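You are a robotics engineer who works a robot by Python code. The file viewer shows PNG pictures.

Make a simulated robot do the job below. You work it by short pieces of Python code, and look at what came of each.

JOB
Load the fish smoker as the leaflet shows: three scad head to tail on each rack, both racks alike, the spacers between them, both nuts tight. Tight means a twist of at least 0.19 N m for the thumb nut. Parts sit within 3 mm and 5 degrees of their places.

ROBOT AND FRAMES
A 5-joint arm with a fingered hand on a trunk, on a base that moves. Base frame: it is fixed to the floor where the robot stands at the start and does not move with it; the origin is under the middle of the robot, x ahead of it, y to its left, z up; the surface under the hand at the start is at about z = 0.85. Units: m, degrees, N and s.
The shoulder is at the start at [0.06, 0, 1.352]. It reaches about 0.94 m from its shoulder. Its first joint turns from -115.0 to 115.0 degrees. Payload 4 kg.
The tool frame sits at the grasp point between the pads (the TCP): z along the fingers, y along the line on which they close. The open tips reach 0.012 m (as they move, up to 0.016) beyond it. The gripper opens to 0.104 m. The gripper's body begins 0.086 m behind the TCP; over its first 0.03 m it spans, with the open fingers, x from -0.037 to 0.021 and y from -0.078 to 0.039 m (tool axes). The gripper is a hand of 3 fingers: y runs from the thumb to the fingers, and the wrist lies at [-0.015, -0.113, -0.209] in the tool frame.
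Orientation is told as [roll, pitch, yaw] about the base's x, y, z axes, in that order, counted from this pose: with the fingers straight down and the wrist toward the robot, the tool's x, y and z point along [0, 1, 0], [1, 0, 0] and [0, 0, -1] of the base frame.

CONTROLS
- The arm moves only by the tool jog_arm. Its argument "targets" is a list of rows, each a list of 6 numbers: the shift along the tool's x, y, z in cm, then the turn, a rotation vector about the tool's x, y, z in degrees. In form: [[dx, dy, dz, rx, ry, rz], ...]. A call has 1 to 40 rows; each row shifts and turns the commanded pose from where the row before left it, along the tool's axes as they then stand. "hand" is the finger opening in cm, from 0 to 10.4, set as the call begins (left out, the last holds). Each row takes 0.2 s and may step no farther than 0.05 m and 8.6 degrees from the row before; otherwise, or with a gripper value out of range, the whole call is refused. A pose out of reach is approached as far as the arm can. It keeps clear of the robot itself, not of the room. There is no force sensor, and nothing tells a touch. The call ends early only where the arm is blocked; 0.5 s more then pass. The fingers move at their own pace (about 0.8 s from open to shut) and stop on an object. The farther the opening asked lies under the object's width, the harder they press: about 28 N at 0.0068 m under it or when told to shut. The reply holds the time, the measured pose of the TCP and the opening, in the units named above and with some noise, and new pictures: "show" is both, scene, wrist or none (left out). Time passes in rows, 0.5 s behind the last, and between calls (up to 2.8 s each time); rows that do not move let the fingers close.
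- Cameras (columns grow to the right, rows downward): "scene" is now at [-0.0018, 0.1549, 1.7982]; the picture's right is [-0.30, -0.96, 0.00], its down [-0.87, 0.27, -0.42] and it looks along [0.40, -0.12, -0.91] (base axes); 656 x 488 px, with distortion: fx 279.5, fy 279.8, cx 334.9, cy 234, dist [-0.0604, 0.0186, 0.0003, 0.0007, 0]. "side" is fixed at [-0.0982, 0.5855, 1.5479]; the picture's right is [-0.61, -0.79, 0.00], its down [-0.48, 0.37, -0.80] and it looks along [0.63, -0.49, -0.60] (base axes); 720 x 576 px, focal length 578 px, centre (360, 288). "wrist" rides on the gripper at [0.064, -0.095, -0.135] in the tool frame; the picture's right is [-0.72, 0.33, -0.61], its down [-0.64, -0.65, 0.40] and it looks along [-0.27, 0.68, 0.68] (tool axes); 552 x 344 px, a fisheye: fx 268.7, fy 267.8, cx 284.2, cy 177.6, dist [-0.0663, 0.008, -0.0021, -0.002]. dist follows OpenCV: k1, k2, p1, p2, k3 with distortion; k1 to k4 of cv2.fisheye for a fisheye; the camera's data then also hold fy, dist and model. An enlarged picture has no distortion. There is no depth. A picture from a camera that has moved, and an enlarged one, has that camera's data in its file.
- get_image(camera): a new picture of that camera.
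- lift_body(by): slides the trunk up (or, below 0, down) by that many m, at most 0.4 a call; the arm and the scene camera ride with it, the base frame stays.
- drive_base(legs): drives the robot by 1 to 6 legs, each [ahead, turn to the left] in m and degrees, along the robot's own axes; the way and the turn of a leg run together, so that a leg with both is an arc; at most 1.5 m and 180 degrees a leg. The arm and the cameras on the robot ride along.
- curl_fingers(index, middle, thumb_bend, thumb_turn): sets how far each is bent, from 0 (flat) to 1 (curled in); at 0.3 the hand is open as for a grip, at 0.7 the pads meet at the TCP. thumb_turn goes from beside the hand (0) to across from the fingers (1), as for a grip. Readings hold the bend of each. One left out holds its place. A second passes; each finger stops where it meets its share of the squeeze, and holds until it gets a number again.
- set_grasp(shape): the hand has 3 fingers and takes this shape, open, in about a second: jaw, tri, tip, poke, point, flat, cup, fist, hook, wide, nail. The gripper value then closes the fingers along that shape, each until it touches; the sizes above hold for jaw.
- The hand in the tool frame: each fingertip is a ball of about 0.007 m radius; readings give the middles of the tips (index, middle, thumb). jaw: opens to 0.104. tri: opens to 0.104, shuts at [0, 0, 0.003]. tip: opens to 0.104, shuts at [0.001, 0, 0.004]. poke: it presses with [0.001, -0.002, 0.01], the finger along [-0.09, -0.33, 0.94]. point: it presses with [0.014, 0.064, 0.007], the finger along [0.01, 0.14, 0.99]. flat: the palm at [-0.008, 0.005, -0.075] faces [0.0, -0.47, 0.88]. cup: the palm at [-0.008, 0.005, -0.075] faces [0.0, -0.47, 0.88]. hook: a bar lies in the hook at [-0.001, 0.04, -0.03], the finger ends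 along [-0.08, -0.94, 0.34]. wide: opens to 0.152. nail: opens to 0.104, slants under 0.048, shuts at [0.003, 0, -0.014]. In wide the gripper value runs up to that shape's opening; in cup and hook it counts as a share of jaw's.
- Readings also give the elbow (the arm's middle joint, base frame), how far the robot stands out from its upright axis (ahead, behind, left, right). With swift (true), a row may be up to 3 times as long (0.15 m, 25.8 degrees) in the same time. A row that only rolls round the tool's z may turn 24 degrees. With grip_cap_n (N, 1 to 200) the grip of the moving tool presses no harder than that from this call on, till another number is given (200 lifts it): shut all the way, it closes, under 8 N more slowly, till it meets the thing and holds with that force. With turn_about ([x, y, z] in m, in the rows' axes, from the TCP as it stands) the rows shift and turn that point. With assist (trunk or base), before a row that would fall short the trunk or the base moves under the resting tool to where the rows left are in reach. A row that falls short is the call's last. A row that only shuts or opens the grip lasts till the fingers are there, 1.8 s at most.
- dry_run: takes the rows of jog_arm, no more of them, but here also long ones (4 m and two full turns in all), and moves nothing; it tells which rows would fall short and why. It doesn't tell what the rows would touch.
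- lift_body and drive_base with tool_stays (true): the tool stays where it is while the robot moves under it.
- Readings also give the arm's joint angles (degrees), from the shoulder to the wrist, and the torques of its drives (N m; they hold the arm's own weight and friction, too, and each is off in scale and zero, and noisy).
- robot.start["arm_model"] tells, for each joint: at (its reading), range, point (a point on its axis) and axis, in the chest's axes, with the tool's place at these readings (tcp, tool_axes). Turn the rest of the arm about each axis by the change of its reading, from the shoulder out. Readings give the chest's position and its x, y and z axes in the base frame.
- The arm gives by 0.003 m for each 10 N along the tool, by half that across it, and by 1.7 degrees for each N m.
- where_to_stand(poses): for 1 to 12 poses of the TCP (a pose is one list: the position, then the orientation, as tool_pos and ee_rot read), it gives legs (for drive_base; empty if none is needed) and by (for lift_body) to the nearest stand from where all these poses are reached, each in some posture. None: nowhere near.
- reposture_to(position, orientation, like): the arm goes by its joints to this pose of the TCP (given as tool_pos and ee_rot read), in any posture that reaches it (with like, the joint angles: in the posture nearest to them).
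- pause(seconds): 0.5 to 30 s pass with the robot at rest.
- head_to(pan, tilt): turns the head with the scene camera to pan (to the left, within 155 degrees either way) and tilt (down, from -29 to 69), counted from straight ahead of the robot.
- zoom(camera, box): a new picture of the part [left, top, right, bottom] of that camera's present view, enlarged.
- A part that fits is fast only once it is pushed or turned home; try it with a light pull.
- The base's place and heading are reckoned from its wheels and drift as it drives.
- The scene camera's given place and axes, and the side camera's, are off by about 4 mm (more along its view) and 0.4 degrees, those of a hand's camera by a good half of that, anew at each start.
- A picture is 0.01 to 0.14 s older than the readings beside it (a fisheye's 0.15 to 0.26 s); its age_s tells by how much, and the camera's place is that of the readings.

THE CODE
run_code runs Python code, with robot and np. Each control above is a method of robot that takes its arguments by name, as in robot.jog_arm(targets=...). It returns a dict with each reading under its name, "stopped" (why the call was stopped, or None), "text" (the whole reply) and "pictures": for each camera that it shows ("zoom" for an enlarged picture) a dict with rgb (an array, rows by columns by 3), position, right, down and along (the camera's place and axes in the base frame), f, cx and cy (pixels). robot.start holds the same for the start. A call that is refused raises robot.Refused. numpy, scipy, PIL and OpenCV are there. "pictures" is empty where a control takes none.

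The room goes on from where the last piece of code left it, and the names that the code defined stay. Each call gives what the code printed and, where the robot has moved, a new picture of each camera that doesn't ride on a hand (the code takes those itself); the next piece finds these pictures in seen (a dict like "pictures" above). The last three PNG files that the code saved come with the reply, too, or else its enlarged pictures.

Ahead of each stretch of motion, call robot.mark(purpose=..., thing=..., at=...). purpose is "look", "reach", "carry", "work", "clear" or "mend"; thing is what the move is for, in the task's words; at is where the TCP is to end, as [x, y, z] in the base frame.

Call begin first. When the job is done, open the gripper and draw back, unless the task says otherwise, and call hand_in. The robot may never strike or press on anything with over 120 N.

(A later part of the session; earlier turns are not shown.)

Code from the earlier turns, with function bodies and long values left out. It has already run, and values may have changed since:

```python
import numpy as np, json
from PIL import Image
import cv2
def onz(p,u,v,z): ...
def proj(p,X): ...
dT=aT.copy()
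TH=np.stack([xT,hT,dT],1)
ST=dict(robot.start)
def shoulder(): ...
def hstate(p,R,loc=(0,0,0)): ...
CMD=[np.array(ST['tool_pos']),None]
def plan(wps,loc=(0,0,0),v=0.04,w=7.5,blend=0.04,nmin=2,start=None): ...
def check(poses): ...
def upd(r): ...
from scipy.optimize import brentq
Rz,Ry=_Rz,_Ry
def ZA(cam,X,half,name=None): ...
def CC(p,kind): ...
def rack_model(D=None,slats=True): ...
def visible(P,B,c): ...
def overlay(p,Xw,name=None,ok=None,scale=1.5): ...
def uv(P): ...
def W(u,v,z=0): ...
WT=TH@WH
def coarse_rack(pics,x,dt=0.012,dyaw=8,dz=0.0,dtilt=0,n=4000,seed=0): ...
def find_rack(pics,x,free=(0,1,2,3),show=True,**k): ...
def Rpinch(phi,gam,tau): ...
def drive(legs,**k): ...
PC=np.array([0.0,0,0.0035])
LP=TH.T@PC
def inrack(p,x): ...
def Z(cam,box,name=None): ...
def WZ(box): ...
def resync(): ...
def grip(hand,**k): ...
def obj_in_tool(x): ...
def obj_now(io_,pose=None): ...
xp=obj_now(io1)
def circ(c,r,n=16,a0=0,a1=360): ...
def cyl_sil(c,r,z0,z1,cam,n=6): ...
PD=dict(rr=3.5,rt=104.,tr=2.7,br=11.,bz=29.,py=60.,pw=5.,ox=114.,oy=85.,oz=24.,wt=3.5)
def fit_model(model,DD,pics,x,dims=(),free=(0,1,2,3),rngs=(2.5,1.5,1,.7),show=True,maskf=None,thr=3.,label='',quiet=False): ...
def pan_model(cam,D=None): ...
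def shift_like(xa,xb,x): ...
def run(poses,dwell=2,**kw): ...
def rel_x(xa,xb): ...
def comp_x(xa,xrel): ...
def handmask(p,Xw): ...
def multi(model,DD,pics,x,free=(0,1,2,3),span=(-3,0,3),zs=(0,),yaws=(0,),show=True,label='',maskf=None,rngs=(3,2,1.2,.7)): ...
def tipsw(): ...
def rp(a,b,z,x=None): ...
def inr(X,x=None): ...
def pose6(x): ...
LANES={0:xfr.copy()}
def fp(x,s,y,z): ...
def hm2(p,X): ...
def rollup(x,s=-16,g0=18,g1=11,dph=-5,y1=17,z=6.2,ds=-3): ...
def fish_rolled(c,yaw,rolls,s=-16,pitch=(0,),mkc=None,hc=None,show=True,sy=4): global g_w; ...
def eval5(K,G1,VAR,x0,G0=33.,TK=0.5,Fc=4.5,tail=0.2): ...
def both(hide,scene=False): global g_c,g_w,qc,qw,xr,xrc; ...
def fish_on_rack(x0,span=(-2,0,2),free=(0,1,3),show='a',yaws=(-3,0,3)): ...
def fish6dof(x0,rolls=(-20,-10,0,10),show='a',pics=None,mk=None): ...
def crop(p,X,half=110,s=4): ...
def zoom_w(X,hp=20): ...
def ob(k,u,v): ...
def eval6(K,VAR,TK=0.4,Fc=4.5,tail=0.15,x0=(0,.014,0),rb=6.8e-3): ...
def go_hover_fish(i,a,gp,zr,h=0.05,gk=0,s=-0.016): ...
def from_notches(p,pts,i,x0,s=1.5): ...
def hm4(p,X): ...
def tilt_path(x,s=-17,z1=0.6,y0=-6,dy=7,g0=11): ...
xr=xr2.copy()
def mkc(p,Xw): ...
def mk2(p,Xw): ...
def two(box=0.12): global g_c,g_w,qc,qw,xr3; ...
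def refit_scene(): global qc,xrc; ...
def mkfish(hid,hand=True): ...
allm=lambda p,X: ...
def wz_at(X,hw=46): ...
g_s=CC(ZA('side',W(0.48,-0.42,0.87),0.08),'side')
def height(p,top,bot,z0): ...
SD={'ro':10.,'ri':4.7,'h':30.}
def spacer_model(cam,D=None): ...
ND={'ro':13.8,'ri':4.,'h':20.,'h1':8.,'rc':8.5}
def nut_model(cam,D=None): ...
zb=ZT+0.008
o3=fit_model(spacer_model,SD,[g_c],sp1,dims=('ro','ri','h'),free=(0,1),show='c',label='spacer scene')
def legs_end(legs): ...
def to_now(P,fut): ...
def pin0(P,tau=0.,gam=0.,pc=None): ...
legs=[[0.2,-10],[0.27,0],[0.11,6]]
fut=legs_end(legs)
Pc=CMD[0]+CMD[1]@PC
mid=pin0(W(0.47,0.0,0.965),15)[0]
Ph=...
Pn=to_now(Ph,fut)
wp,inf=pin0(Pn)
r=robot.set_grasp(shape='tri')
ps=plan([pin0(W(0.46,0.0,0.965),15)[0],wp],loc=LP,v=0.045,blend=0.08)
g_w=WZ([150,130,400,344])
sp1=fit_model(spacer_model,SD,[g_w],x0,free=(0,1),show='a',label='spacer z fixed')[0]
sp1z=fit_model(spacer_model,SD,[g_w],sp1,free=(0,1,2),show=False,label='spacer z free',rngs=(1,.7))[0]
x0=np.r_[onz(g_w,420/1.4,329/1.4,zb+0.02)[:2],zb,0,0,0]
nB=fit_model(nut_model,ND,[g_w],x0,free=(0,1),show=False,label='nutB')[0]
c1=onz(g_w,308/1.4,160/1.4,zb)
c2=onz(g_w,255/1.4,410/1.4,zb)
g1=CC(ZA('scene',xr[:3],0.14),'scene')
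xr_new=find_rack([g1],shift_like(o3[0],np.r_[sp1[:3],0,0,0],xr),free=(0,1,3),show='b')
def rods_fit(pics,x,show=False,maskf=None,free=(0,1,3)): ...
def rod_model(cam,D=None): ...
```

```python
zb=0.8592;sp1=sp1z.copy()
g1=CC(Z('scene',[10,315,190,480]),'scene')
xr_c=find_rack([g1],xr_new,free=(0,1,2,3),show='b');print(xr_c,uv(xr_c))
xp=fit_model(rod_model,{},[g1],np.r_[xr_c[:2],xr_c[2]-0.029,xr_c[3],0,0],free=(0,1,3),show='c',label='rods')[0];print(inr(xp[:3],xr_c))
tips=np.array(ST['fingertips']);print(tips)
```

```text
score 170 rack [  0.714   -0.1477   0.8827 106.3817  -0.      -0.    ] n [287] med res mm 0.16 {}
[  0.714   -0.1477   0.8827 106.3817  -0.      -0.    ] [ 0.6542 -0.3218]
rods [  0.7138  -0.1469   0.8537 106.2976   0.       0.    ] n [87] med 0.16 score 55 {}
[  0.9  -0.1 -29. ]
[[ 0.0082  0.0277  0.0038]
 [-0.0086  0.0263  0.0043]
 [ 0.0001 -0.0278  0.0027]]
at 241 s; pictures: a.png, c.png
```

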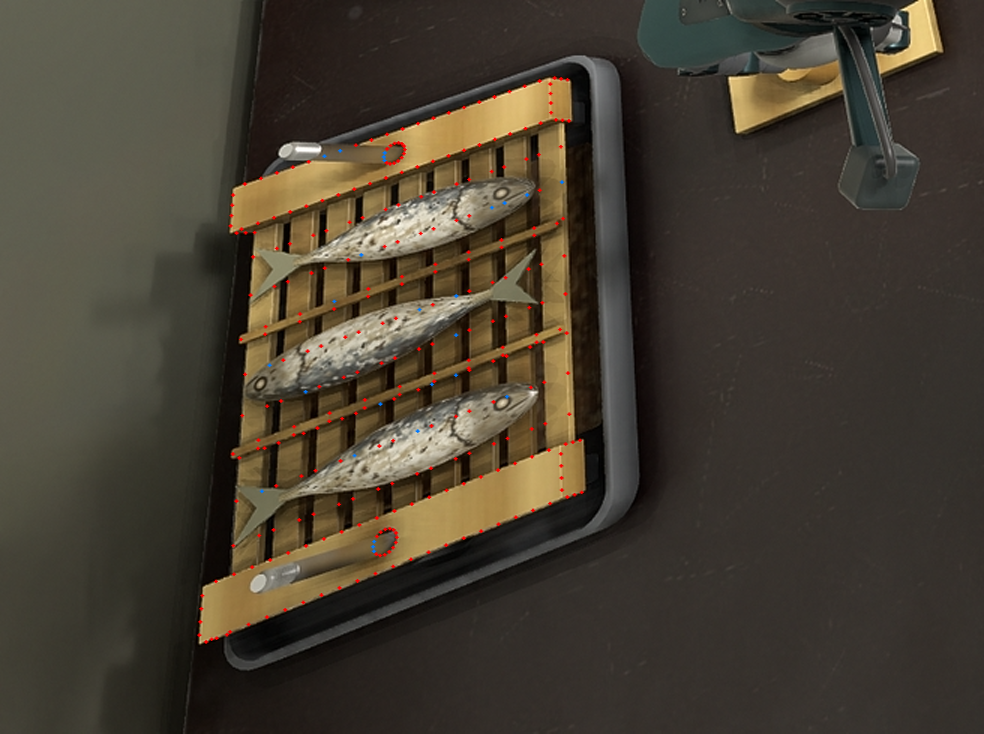

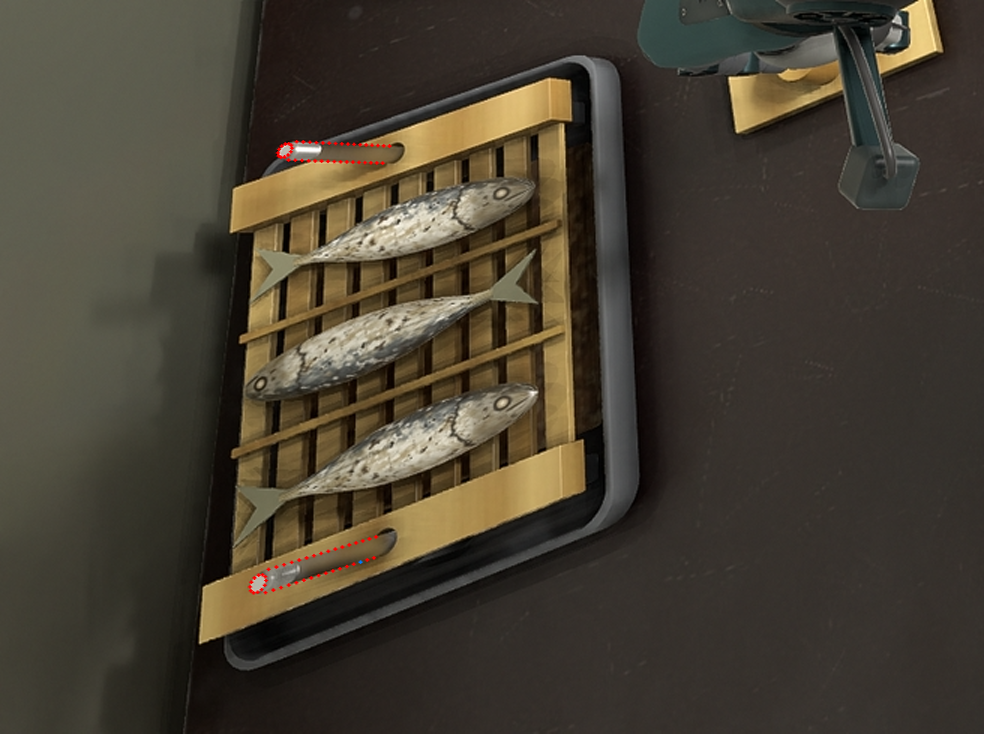

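```python
xr=np.r_[xr_c[:2],0.8805,xr_c[3],0,0];xr[:2]+=(xr_c[2]-0.8805)*(xr_c[:2]-g1['position'][:2])/(g1['position'][2]-xr_c[2])
PS=np.array([0,0.0012,0.0035]);LS=TH.T@PS;print(LP,TH.T@PC)
def over(P,dz): return pin0(np.array(P[:3])+[0,0,dz],pc=PS)[0]
Pg=sp1[:3]+[0,0,0.0215]
ps=plan([over(Pg,0.03),over(Pg,0)],loc=LS,v=0.02,blend=0.012);check(ps)
run(ps,dwell=1,hand=3.4)
g_w=WZ([170,150,370,344])
def mkh(p,Xw):
    m=handmask(p,Xw)
    for t in tipsw():
        d=Xw-p['position'];L=np.linalg.norm(d,axis=1);d=d/L[:,None];q=t-p['position'];s=d@q
        m&=~((np.linalg.norm(q-d*s[:,None],axis=1)<0.011)&(s<L))
    return m
o=fit_model(spacer_model,SD,[g_w],sp1,free=(0,1,2),show='a',label='spacer',maskf=mkh)[0];print(np.round(1000*(o[:3]+[0,0,.0215]-CMD[0])@CMD[1],1))
```

```text
[ 0.     -0.0021  0.0028] [ 0.     -0.0021  0.0028]
n 6 reach 0.358..0.395 roll [-0.  0.] az [-2. -2.]
t 242.7 stopped None pos [ 0.5442 -0.2681  0.8839] err mm [-1.2 -0.8 -0.3] deg [ 0.1  -0.   -0.21] q [-74.9  28.4 123.7  -9.    0.1] chest [0.0234, -0.2056, 1.1076]
spacer [ 0.5462 -0.2655  0.86    0.      0.      0.    ] n [55] med 0.07 score 47 {}
[1.8 0.7 2.7]
at 243 s; pictures: scene, side, a.png
```

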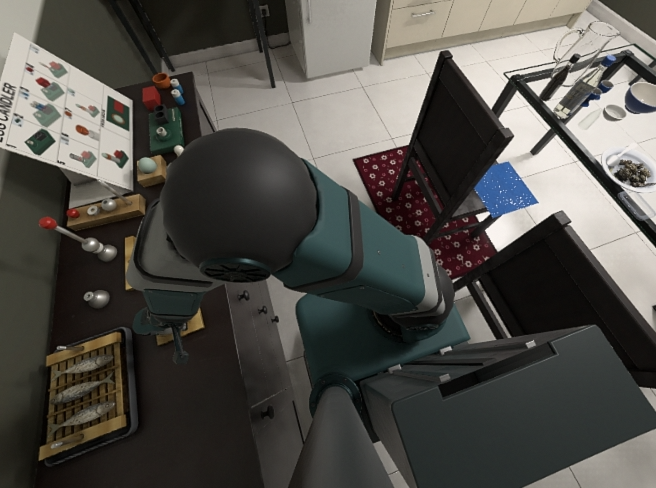

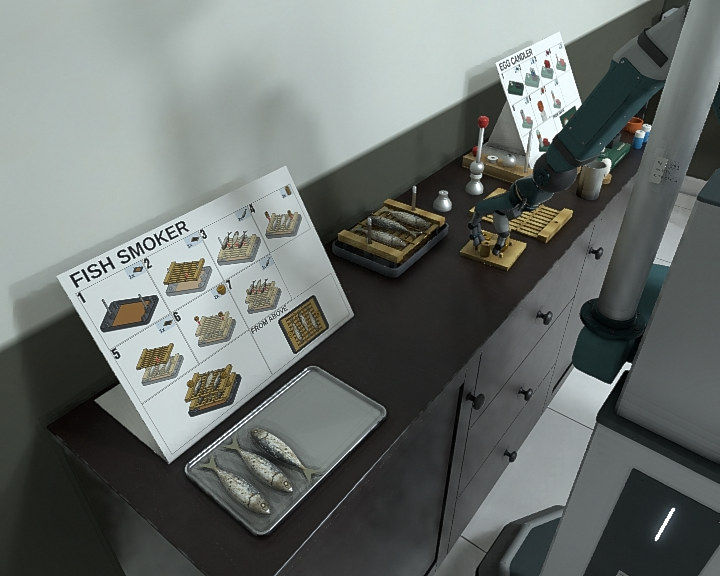

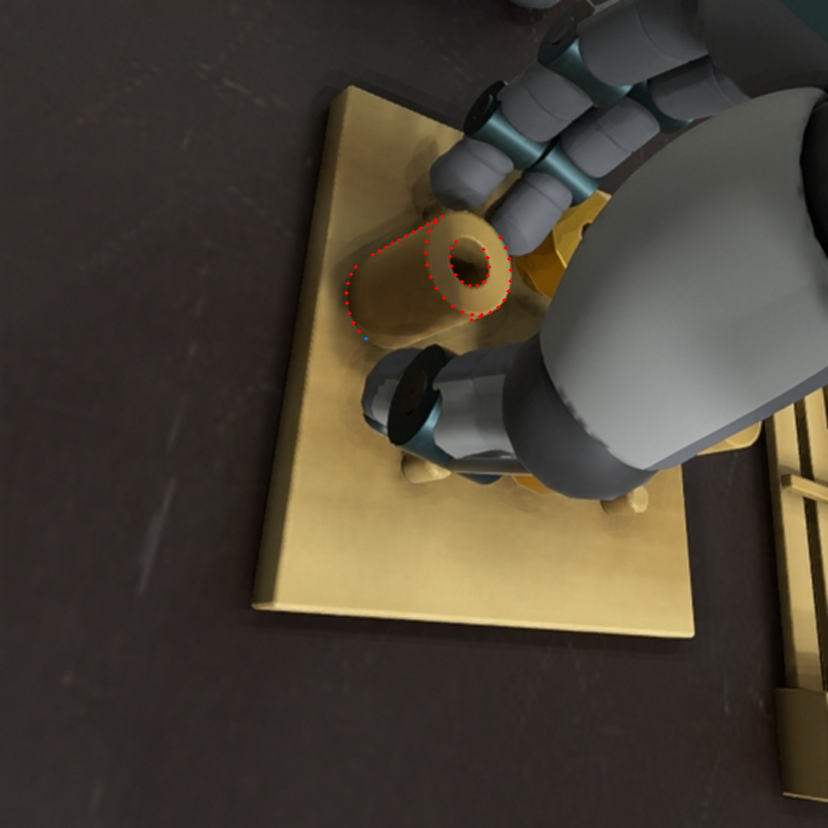

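```python
sp1=o.copy();Pg=sp1[:3]+[0,0,0.0208]
run(plan([over(Pg,0)],loc=LS,v=0.004,nmin=1),dwell=0)
grip(0,grip_cap_n=14)
def spacer_in_hand(x,show='a',box=[170,150,370,344]):
    global g_w
    g_w=WZ(box)
    o=fit_model(spacer_model,SD,[g_w],x,free=(0,1,2,4,5),show=show,label='spacer',maskf=mkh,rngs=(2,1.2,.7))[0]
    print('bottom in tool',np.round(1000*(o[:3]-CMD[0])@CMD[1],1),'top',np.round(1000*(fp(o,0,0,30)-CMD[0])@CMD[1],1));return o
o=spacer_in_hand(sp1);ios=obj_in_tool(o)
robot.mark(purpose='carry',thing='spacer',at=list(map(float,rp(-87,0,37))))
run(plan([over(Pg,0.022)],loc=LS,v=0.008),dwell=0)
o=spacer_in_hand(obj_now(ios),show='b')
```

```text
t 243.5 stopped None pos [ 0.5445 -0.2662  0.8844] err mm [-0.5 -0.7  0.1] deg [-0.    0.   -0.04] q [-75.1  28.3 123.5  -8.8   0. ] chest [0.0236, -0.2055, 1.1076]
t 244.8 width 0.0145 tips [[9.2, 12.9, 3.9], [-9.6, 11.7, 3.3], [0.8, -12.5, 1.4]] pos [0.5445, -0.2662, 0.8843] [  0.72 -14.63  -6.29  -0.85  -0.05]
spacer [ 0.5445 -0.2662  0.8588  0.      1.3472  1.238 ] n [44] med 0.05 score 36 {}
bottom in tool [-0.8 -0.5 25.5] top [-1.5  0.2 -4.5]
t 246.3 stopped None pos [ 0.5451 -0.2656  0.9056] err mm [ 0.1 -0.1 -0.7] deg [-0.    0.   -0.03] q [-75.2  25.1 123.7  -5.8   0. ] chest [0.0237, -0.2056, 1.1076]
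spacer [ 0.5414 -0.2629  0.8927 -0.0006 -5.8454 -8.485 ] n [32] med 0.13 score 22 {}
bottom in tool [ 2.5 -3.7 13.6] top [  5.4  -8.2 -15.9]
at 246 s; pictures: scene, side, a.png, b.png
```

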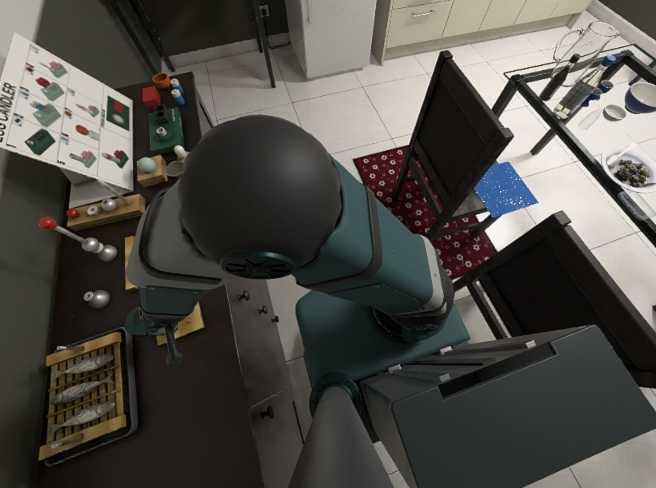

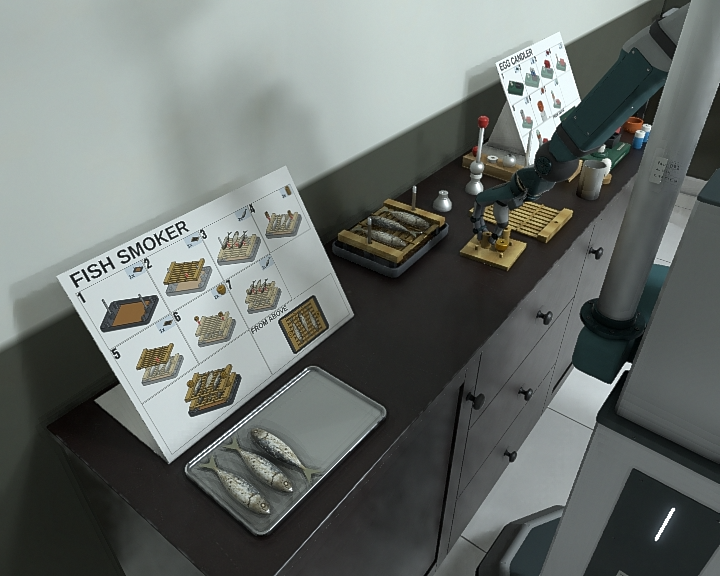

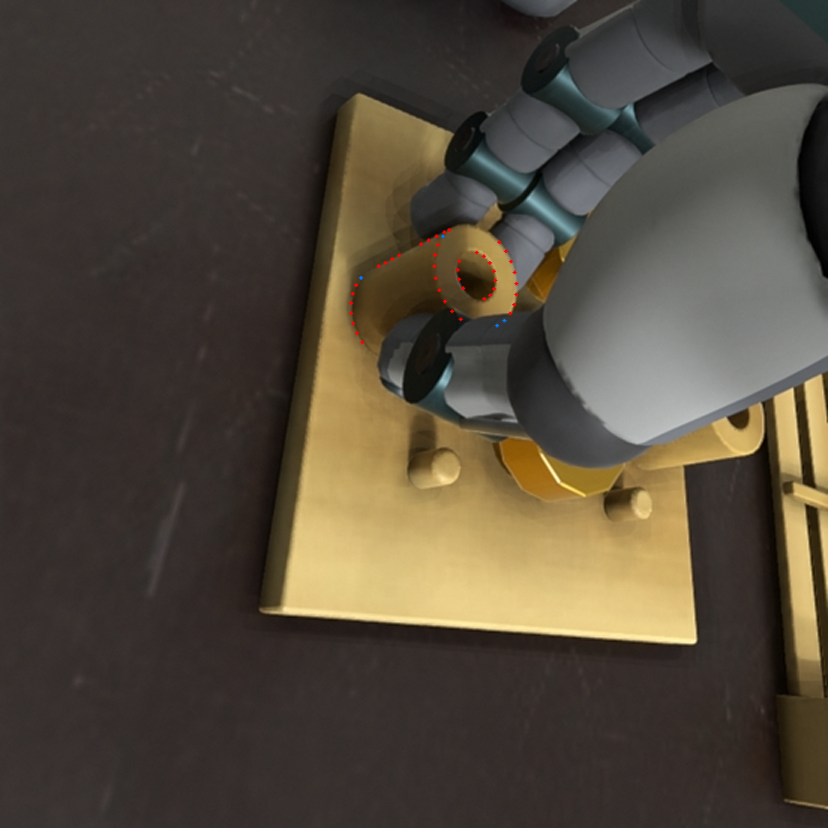

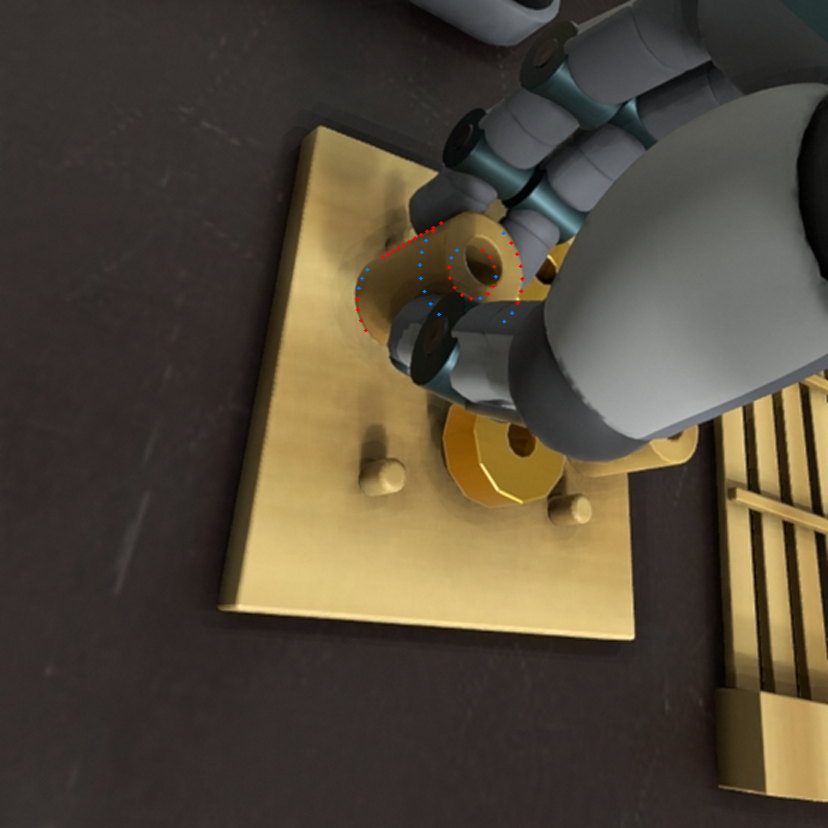

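```python
print(np.round(1000*np.array(ST['fingertips']),1),ST['bend'],ST['width'])
r=robot.get_image(camera='wrist');print({k:r[k] for k in('fingertips','bend','width','time_s') if k in r})
x0=obj_now(ios);x0[:3]+=CMD[1]@np.array([-0.0005,0.003,0])
o=spacer_in_hand(x0,show='a')
g_s=CC(ZA('side',CMD[0],0.05),'side');Image.fromarray(cv2.resize(g_s['rgb'],None,fx=1.3,fy=1.3,interpolation=cv2.INTER_CUBIC)).save('b.png')
```

```text
[[  9.2  12.9   3.9]
 [ -9.4  11.9   3.8]
 [  0.8 -12.5   1.4]] [0.66, 0.66, 0.65, 1.0] 0.0131
{}
spacer [ 0.5464 -0.2654  0.8817 -0.0006  3.0751  3.6839] n [41] med 0.06 score 32 {}
bottom in tool [ 0.1  1.4 24.6] top [-1.5  3.4 -5.3]
at 246 s; pictures: a.png, b.png
```

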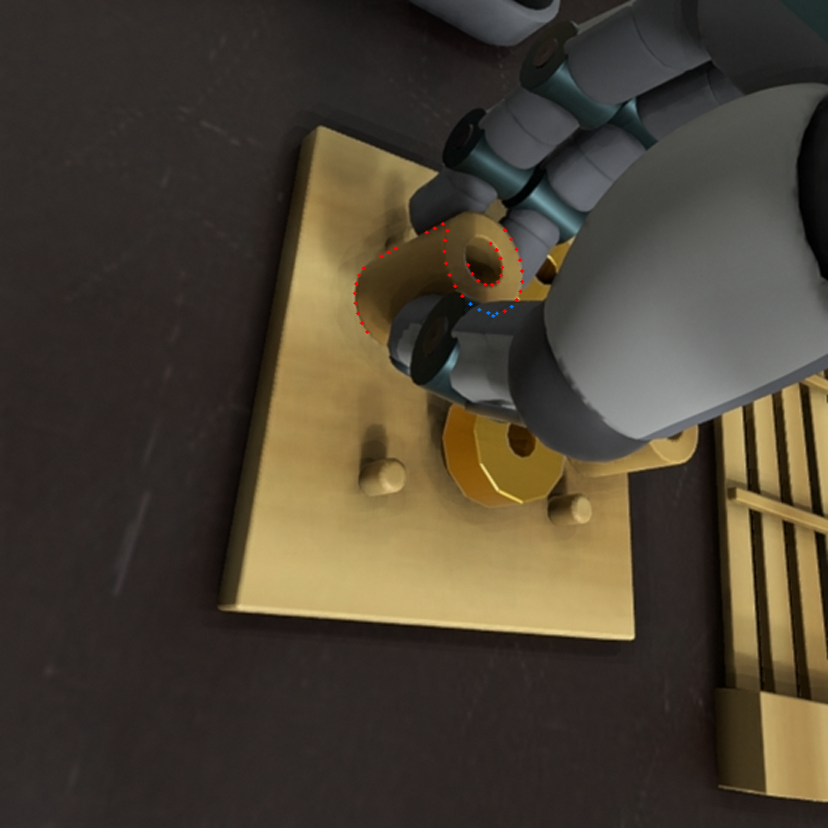

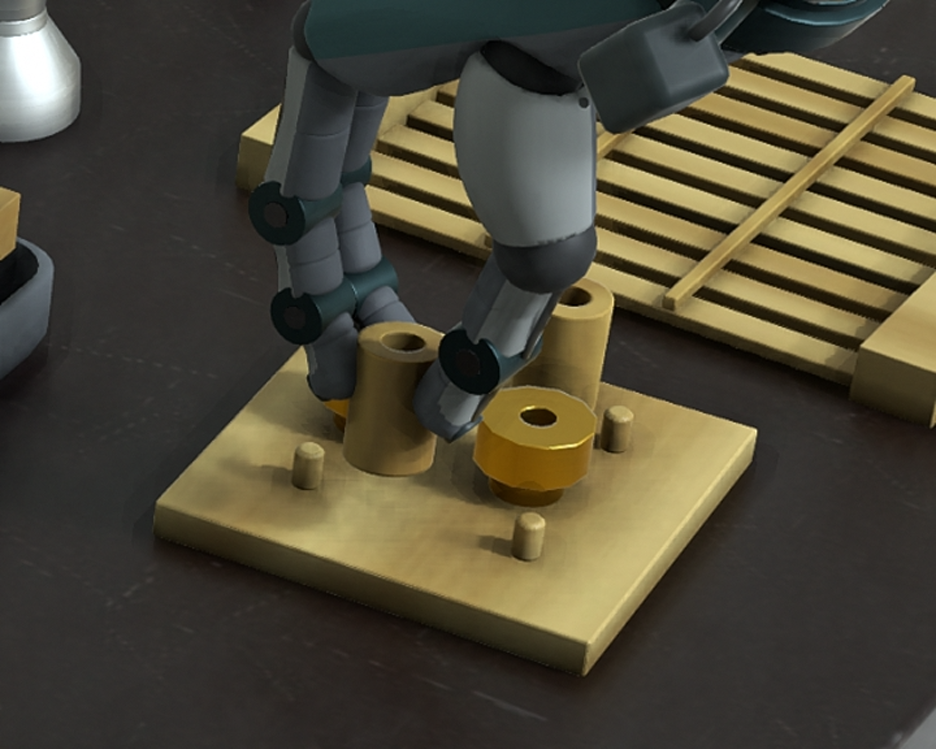

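```python
ios=obj_in_tool(o);PB=ios[0].copy();LB=TH.T@PB
def overb(P): return pin0(np.array(P,float),pc=PB)[0]
Pb=CMD[0]+CMD[1]@PB
top=rp(-86.1,0,75.8)
ps=plan([overb(Pb+[0.02,0.005,0.07]),overb(top+[-0.03,-0.008,0.02]),overb(top+[0,0,0.008])],loc=LB,v=0.035,blend=0.04);check(ps)
run(ps,dwell=1)
print(np.round(1000*np.array(ST['fingertips']),1))
o=spacer_in_hand(obj_now(ios),show='a',box=[150,140,380,344])
g_s=CC(ZA('side',rp(-40,0,60)+[0.011,0.011,0],0.1),'side');Image.fromarray(cv2.resize(g_s['rgb'],None,fx=1.4,fy=1.4,interpolation=cv2.INTER_CUBIC)).save('b.png')
g_c=CC(ZA('scene',top,0.1),'scene');Image.fromarray(cv2.resize(g_c['rgb'],None,fx=1.4,fy=1.4,interpolation=cv2.INTER_CUBIC)).save('c.png')
```

```text
n 9 reach 0.399..0.596 roll [-0.  0.] az [-2.  2.]
t 248.5 stopped None pos [ 0.7378 -0.23    0.9875] err mm [-0.8  0.4 -1.4] deg [ 0.11 -0.2  -0.12] q [-78.6  42.6  75.7  24.6   0.1] chest [0.0237, -0.2055, 1.1076]
[[  9.2  12.9   3.9]
 [ -9.4  11.9   3.8]
 [  0.9 -13.    1.5]]
spacer [ 0.7401 -0.23    0.9642  3.3823  4.1331  3.9796] n [42] med 0.06 score 35 {}
bottom in tool [ 0.3  1.5 24.6] top [-1.8  3.6 -5.2]
at 249 s; pictures: scene, side, a.png, b.png, c.png
```

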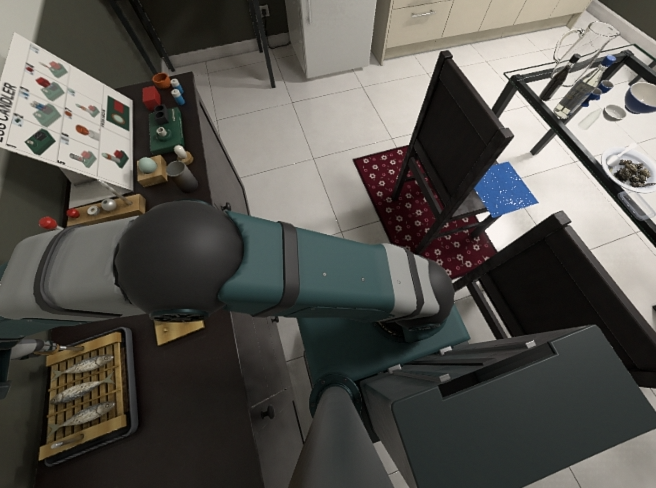

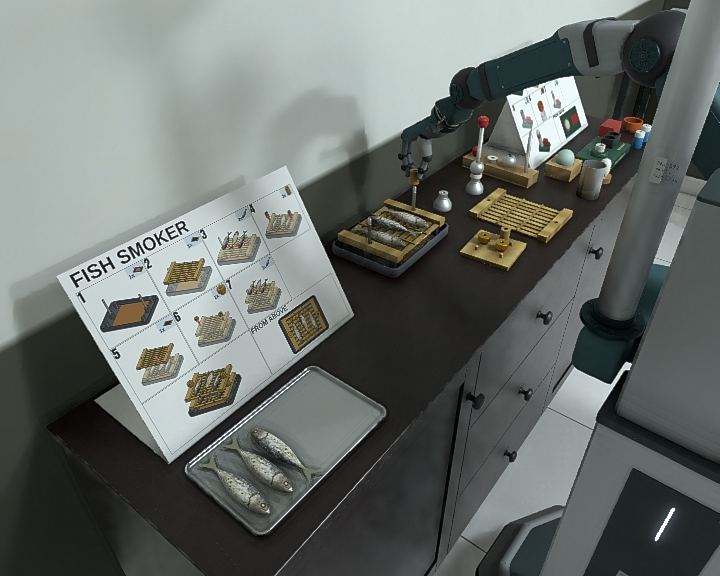

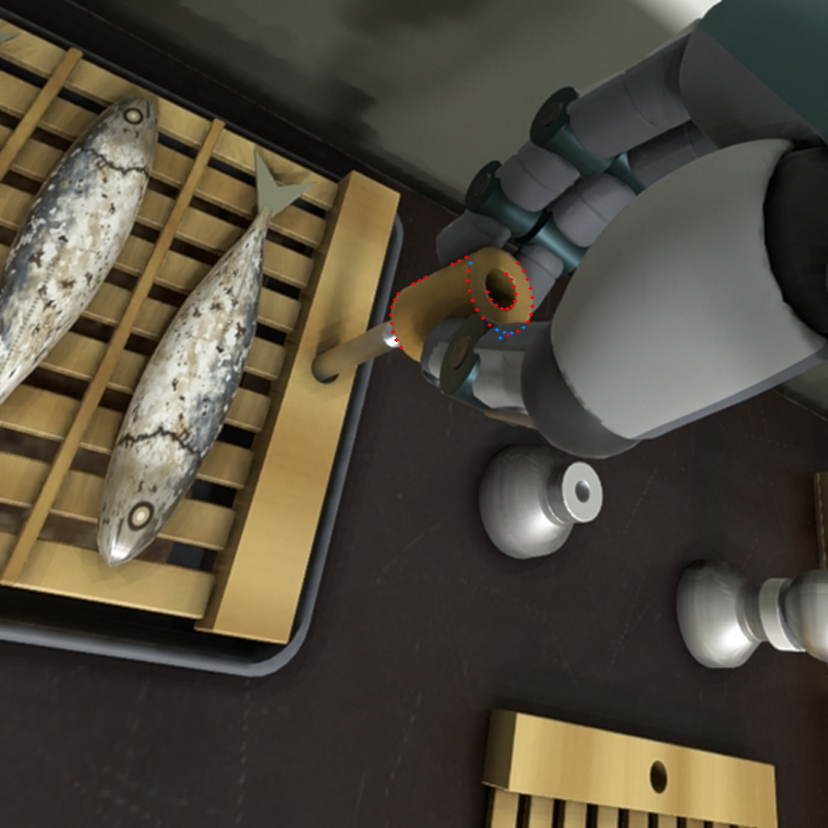

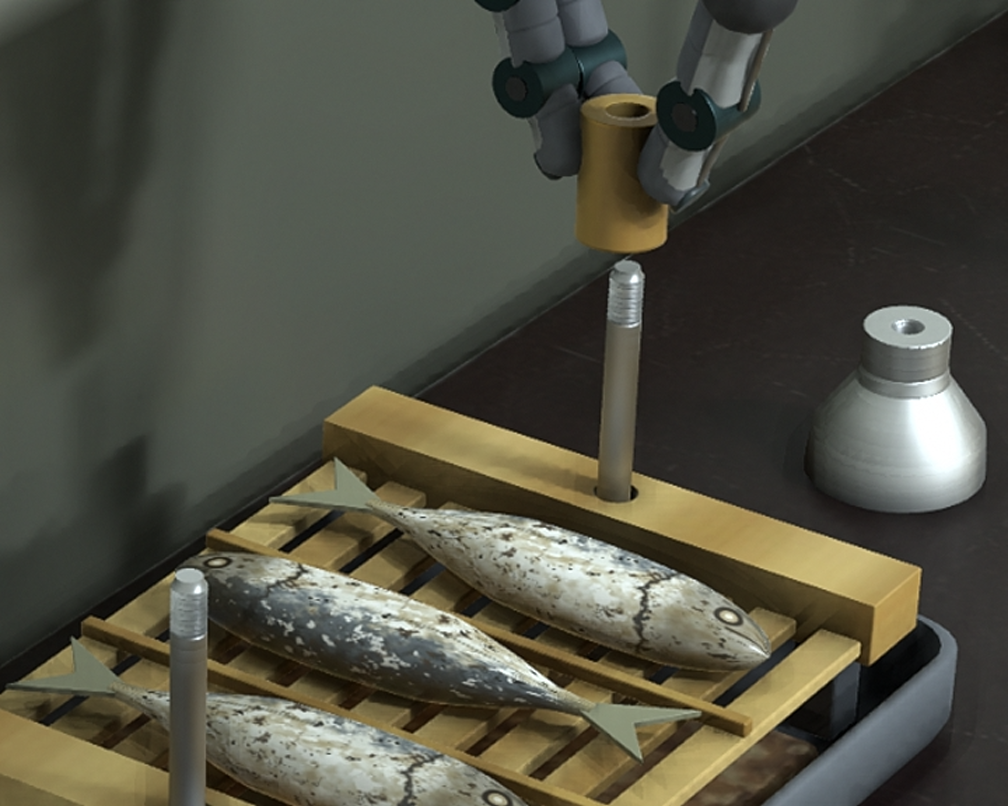

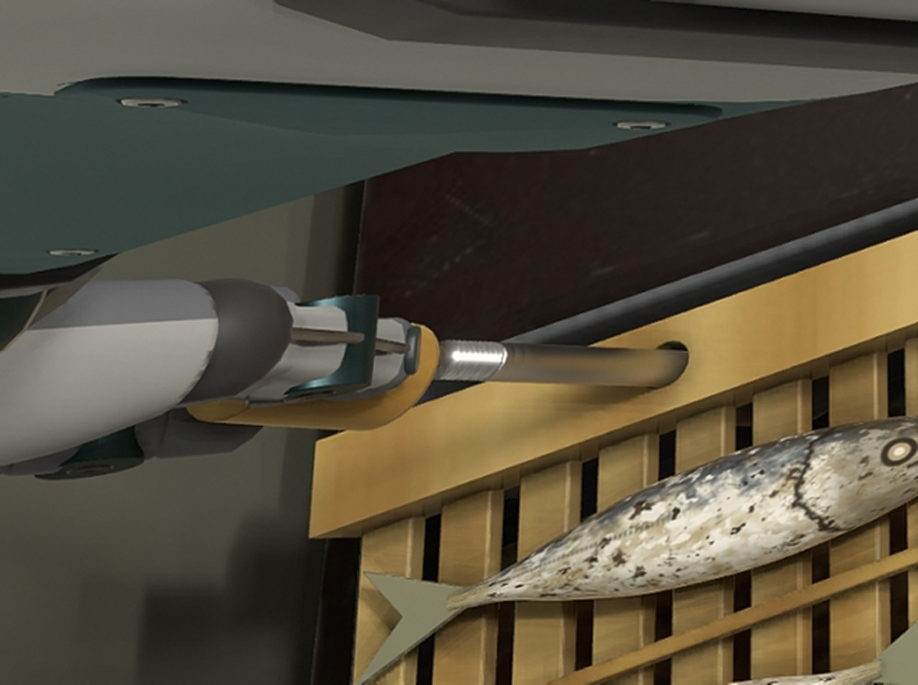

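```python
def rod1_model(cam,D=None):
    P=[];T=[];cam=cam*1000;D=D or {'z0':-55,'top':1}
    def add(a): P.extend(a[0]);T.extend(a[1])
    add(cyl_sil((0,0),4,D['z0'],-3,cam,22))
    if D['top']: add(circ((0,0,0),3,12))
    return np.array(P)/1000,np.array(T),np.zeros((0,2,3))
def occl_cyl(x,r,h):
    def mk(p,Xw):
        t,R=pose6(x);P=np.array(circ((0,0,0),r,24)[0]+circ((0,0,h),r,24)[0])/1000;hh=cv2.convexHull(proj(p,P@R.T+t).astype(np.float32))
        return np.array([cv2.pointPolygonTest(hh,(float(a),float(b)),True)<-2 for a,b in proj(p,Xw)])
    return mk
hid=[comp_x(xr,h) for h in LANES.values()]
# rack in each picture
xw=multi(lambda cam,D:rack_model(),{},[g_w],xr,free=(0,1,2,3),span=(-3,0,3),maskf=lambda p,X:mkfish(hid)(p,X)&mkh(p,X)&occl_cyl(o,11,30)(p,X),show=False,rngs=(2.5,1.5,1,.7),label='w')
xs0=coarse_rack([g_s],xr+[0.012,0.011,0,0.6,0,0],dt=0.008,dyaw=2)
xs=multi(lambda cam,D:rack_model(),{},[g_s],xs0,free=(0,1,3),span=(-1,0,1),maskf=mkfish([comp_x(xs0,h) for h in LANES.values()],False),show=False,rngs=(2,1.2,.7),label='s')
xc=multi(lambda cam,D:rack_model(),{},[g_c],xr,free=(0,1,3),span=(-3,0,3),maskf=lambda p,X:mkfish(hid,False)(p,X)&(proj(p,X)[:,0]>310),show=False,rngs=(2,1.2,.7),label='c')
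qw,qs,qc=inrack(g_w,xw),inrack(g_s,xs),inrack(g_c,xc)
orel=rel_x(xw,o);print('spacer from wrist, rack frame',np.round(1000*orel[:3],1),np.round(1000*fp(orel,0,0,30),1))
rod=fit_model(rod1_model,{'z0':-55,'top':0},[qw,qs,qc],np.array([-0.0861,0,0.0758,0,0,0]),free=(0,1),show=False,label='rod',maskf=occl_cyl(orel,12,30))[0]
for q in(qw,qs,qc): fit_model(rod1_model,{'z0':-55,'top':0},[q],rod,free=(0,) if q is qc else (1,),show=False,label='  rod',maskf=occl_cyl(orel,12,30),rngs=(1.5,.7))
tips_r=(tipsw()-xw[:3])@pose6(xw)[1]
def mkt(p,X):
    t,R=pose6(xw);m=handmask(g_w,X@R.T+t) if p is qw else np.ones(len(X),bool)
    th=tips_r[2];up=(R.T@CMD[1])@np.array([0,-0.55,-0.83])
    for tt in list(tips_r)+[th+up*0.012,th+up*0.024]:
        d=X-p['position'];L=np.linalg.norm(d,axis=1);d=d/L[:,None];q=tt-p['position'];s=d@q
        m&=~((np.linalg.norm(q-d*s[:,None],axis=1)<0.011)&(s<L))
    return m
oo=fit_model(spacer_model,SD,[qw,qs,qc],orel,free=(0,1,2,4,5),show='abc',label='joint',maskf=mkt,rngs=(3,2,1.2,.7))[0]
print('bottom',np.round(1000*(oo[:3]-rod[:3]),1),'top',np.round(1000*(fp(oo,0,0,30)-rod[:3]),1))
```

```text
w 1497 [  0.7201  -0.1493   0.8803 106.5315   0.       0.    ] n [116] med 0.08 score 91 {}
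s 1237 [  0.7265  -0.1365   0.8805 106.6151  -0.      -0.    ] n [119] med 0.14 score 77 {}
c 708 [  0.7157  -0.1478   0.8805 106.3878   0.       0.    ] n [51] med 0.07 score 44 {}
spacer from wrist, rack frame [-83.    3.9  83.9] [-85.6   2.3 113.8]
rod [-0.0863 -0.0003  0.0758  0.      0.      0.    ] n [29, 44, 37] med 0.06 score 97 {}
  rod [-0.0863 -0.0003  0.0758  0.      0.      0.    ] n [29] med 0.08 score 22 {}
  rod [-0.0863 -0.0003  0.0758  0.      0.      0.    ] n [44] med 0.05 score 41 {}
  rod [-0.0863 -0.0003  0.0758  0.      0.      0.    ] n [38] med 0.06 score 33 {}
joint [  -0.0826    0.0044    0.0849 -103.1493    3.5872    3.8473] n [40, 24, 24] med 0.13 score 59 {}
bottom [3.6 4.7 9.1] top [ 1.4  3.2 39. ]
at 249 s; pictures: a.png, b.png, c.png
```

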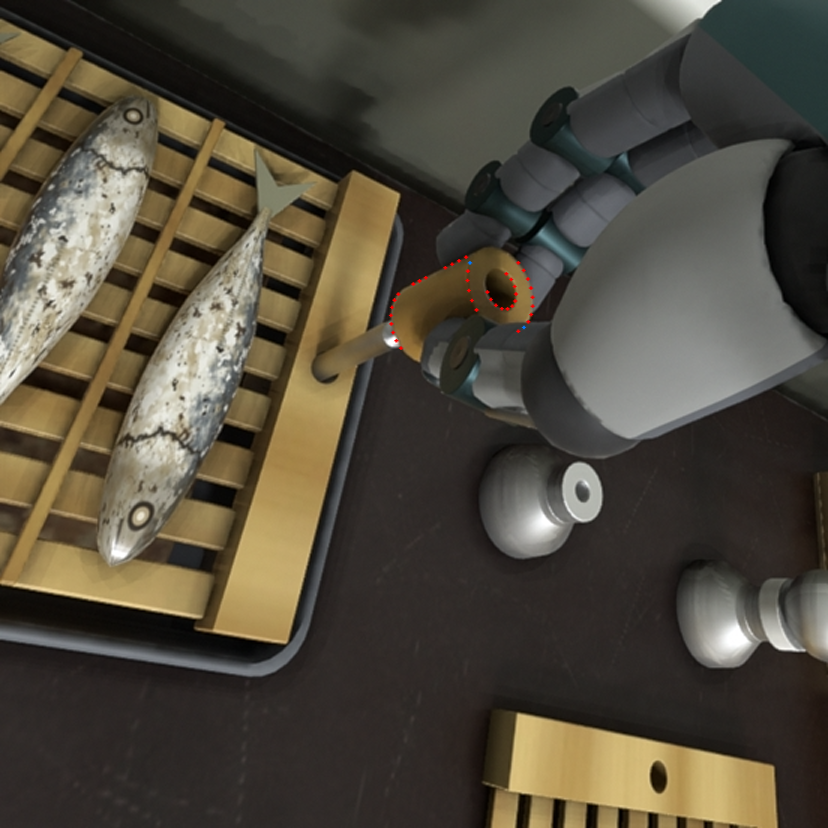

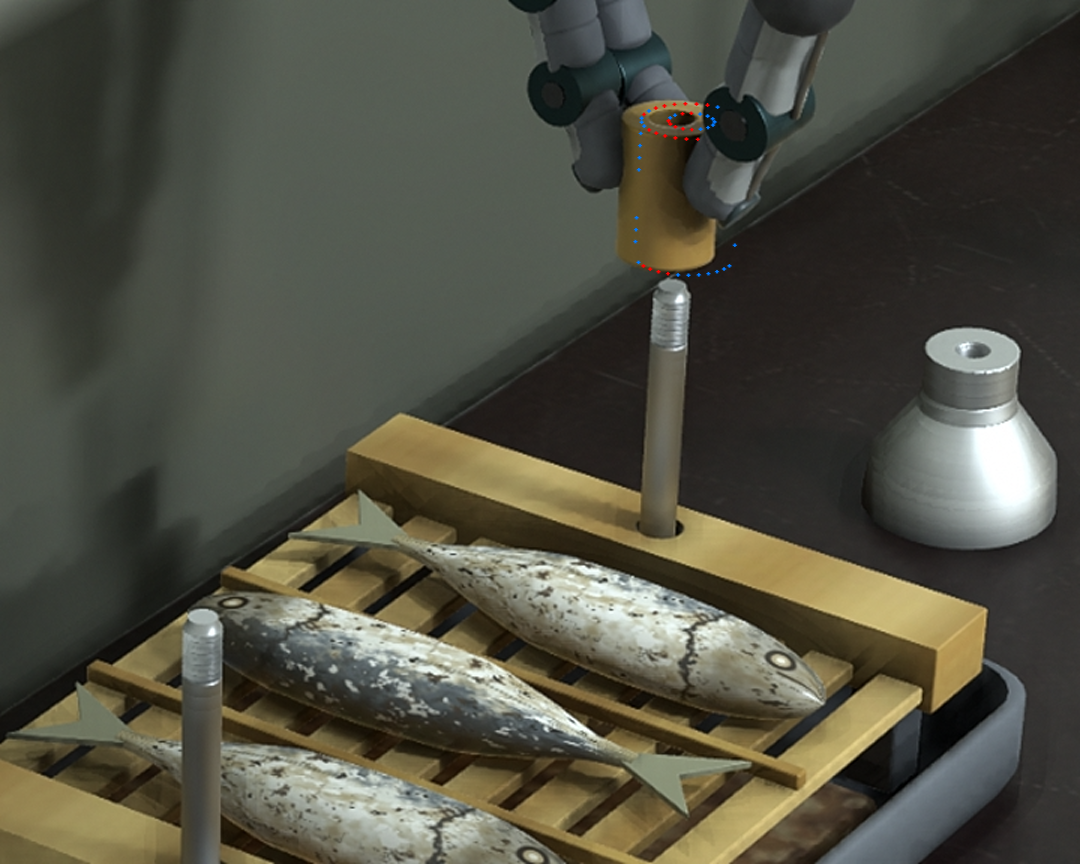

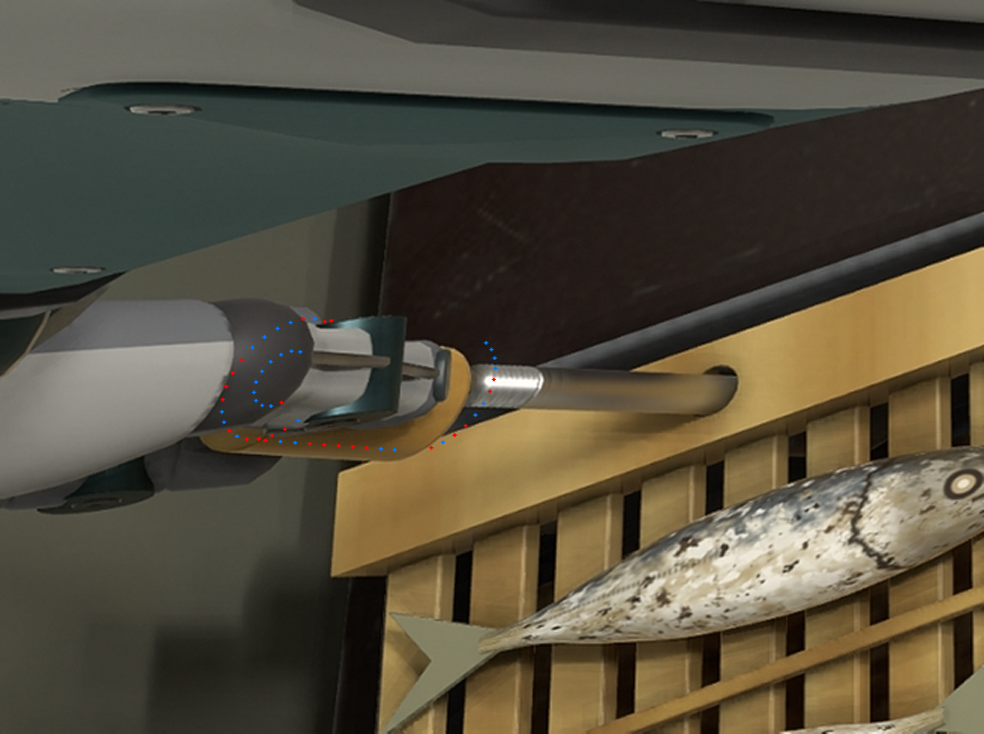

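```python
x0=orel.copy();x0[:3]=rod[:3]+[0.004,0,0.009];x0[4:]=0
def mkt2(p,X):
    m=mkt(p,X)
    if p is qc: q=proj(p,X)*1.5;m=(q[:,1]>440)|((q[:,0]>440)&(q[:,1]>352))
    return m
o2=multi(spacer_model,SD,[qs,qc],x0,free=(0,1,2,4,5),span=(-2,0,2),show='bc',label='side+scene',maskf=mkt2,rngs=(2,1.2,.7))
print('bottom',np.round(1000*(o2[:3]-rod[:3]),1),'top',np.round(1000*(fp(o2,0,0,30)-rod[:3]),1))
P,T,B=rack_model();m=visible(P,B,qw['position']);t,R=pose6(o2)
overlay(qw,np.vstack([P[m],spacer_model(R.T@(qw['position']-t))[0]@R.T+t]),'a.png');print(g_w.get('age_s'))
```

```text
side+scene 907 [  -0.082    -0.0001    0.0848 -103.1493    3.3632    3.2805] n [54, 28] med 0.09 score 65 {}
bottom [4.2 0.2 9. ] top [ 2.1 -1.  38.9]
0.236
at 249 s; pictures: b.png, c.png, a.png
```

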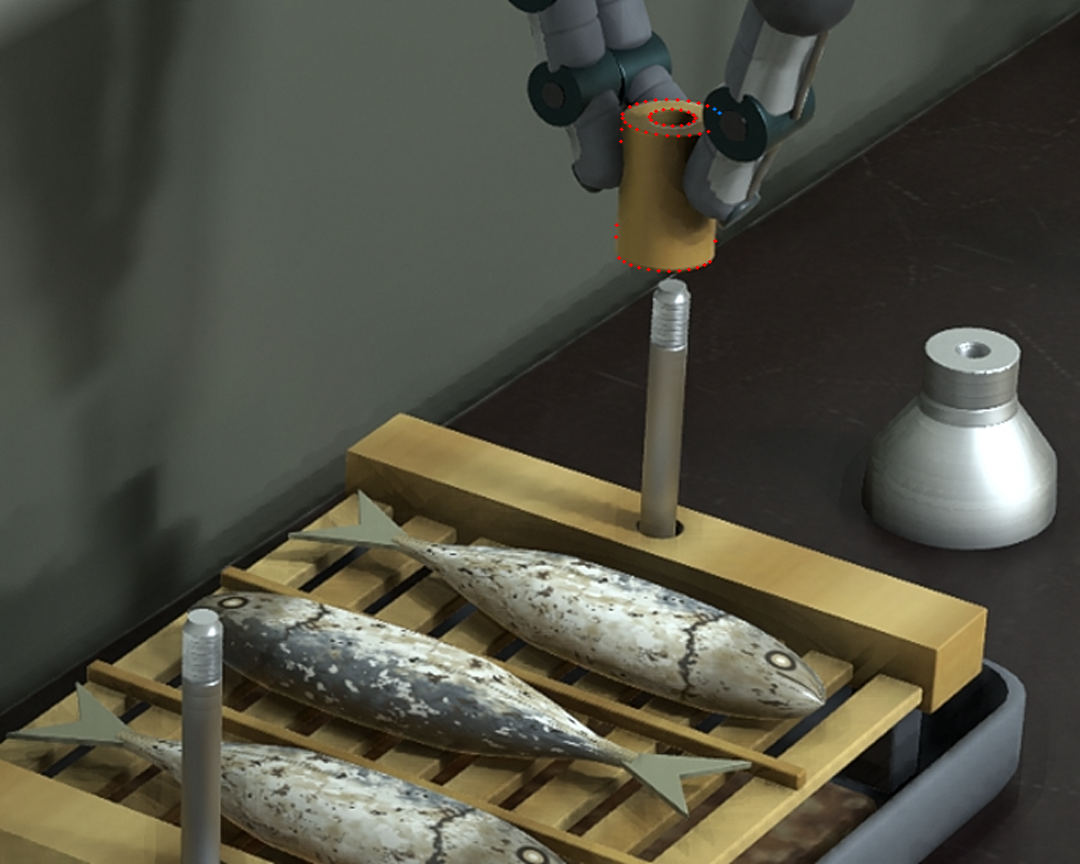

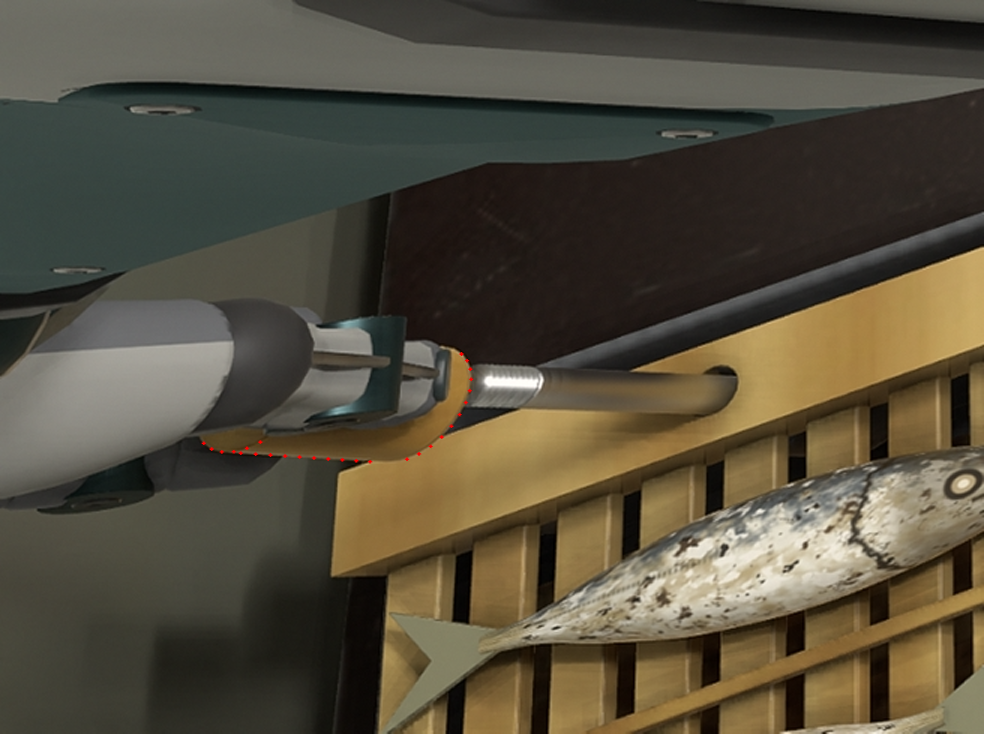

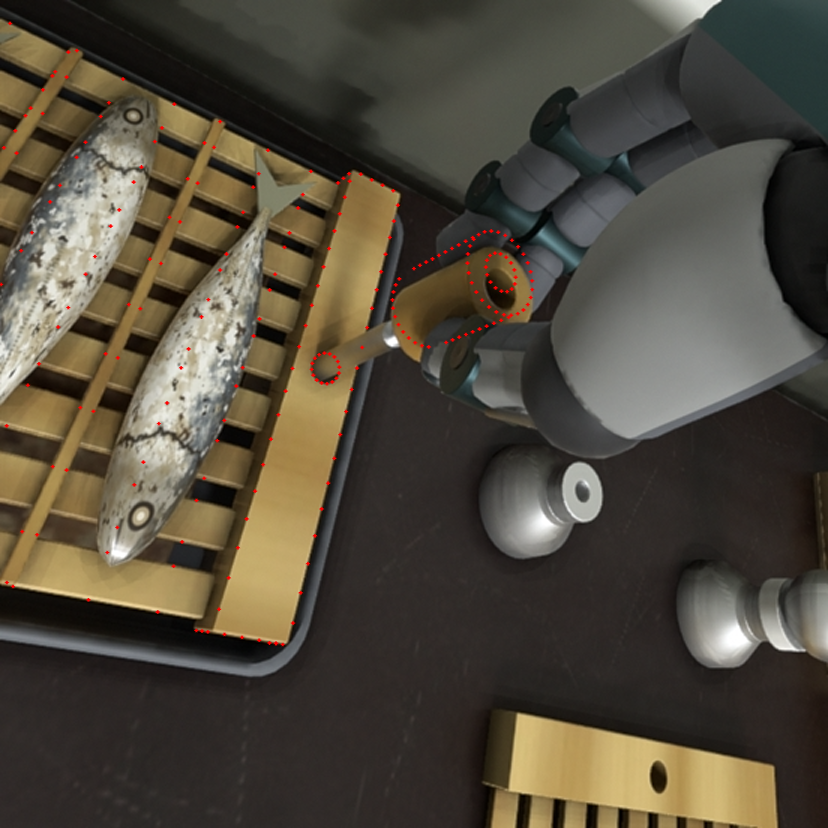

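```python
def views(X,hs=0.1,hc=0.1,box=[150,140,380,344]):
    global g_w,g_s,g_c
    g_w=WZ(box);g_s=CC(ZA('side',X+[0.011,0.011,0],hs),'side');g_c=CC(ZA('scene',X,hc),'scene')
views(rp(-60,0,65))
print(g_w.get('age_s'),g_s.get('age_s'),g_c.get('age_s'))
o=fit_model(spacer_model,SD,[g_w],o,free=(0,1,2,4,5),show=False,label='spacer',maskf=mkh,rngs=(2,1.2,.7))[0]
xw=multi(lambda cam,D:rack_model(),{},[g_w],xr,free=(0,1,2,3),span=(-3,0,3),maskf=lambda p,X:mkfish(hid)(p,X)&mkh(p,X)&occl_cyl(o,11,30)(p,X),show=False,rngs=(2.5,1.5,1,.7),label='w')
print('wrist: spacer bottom - rod',np.round(1000*(rel_x(xw,o)[:3]-rod[:3]),1))
```

```text
0.236 0.054 0.039
spacer [ 0.7401 -0.23    0.9642  3.3823  4.0805  3.9454] n [42] med 0.07 score 35 {}
w 1473 [  0.7202  -0.1493   0.8803 106.5312   0.       0.    ] n [116] med 0.08 score 91 {}
wrist: spacer bottom - rod [3.2 4.1 8.1]
at 249 s; pictures: 686_zoom.png, 688_zoom.png, 690_zoom.png
```

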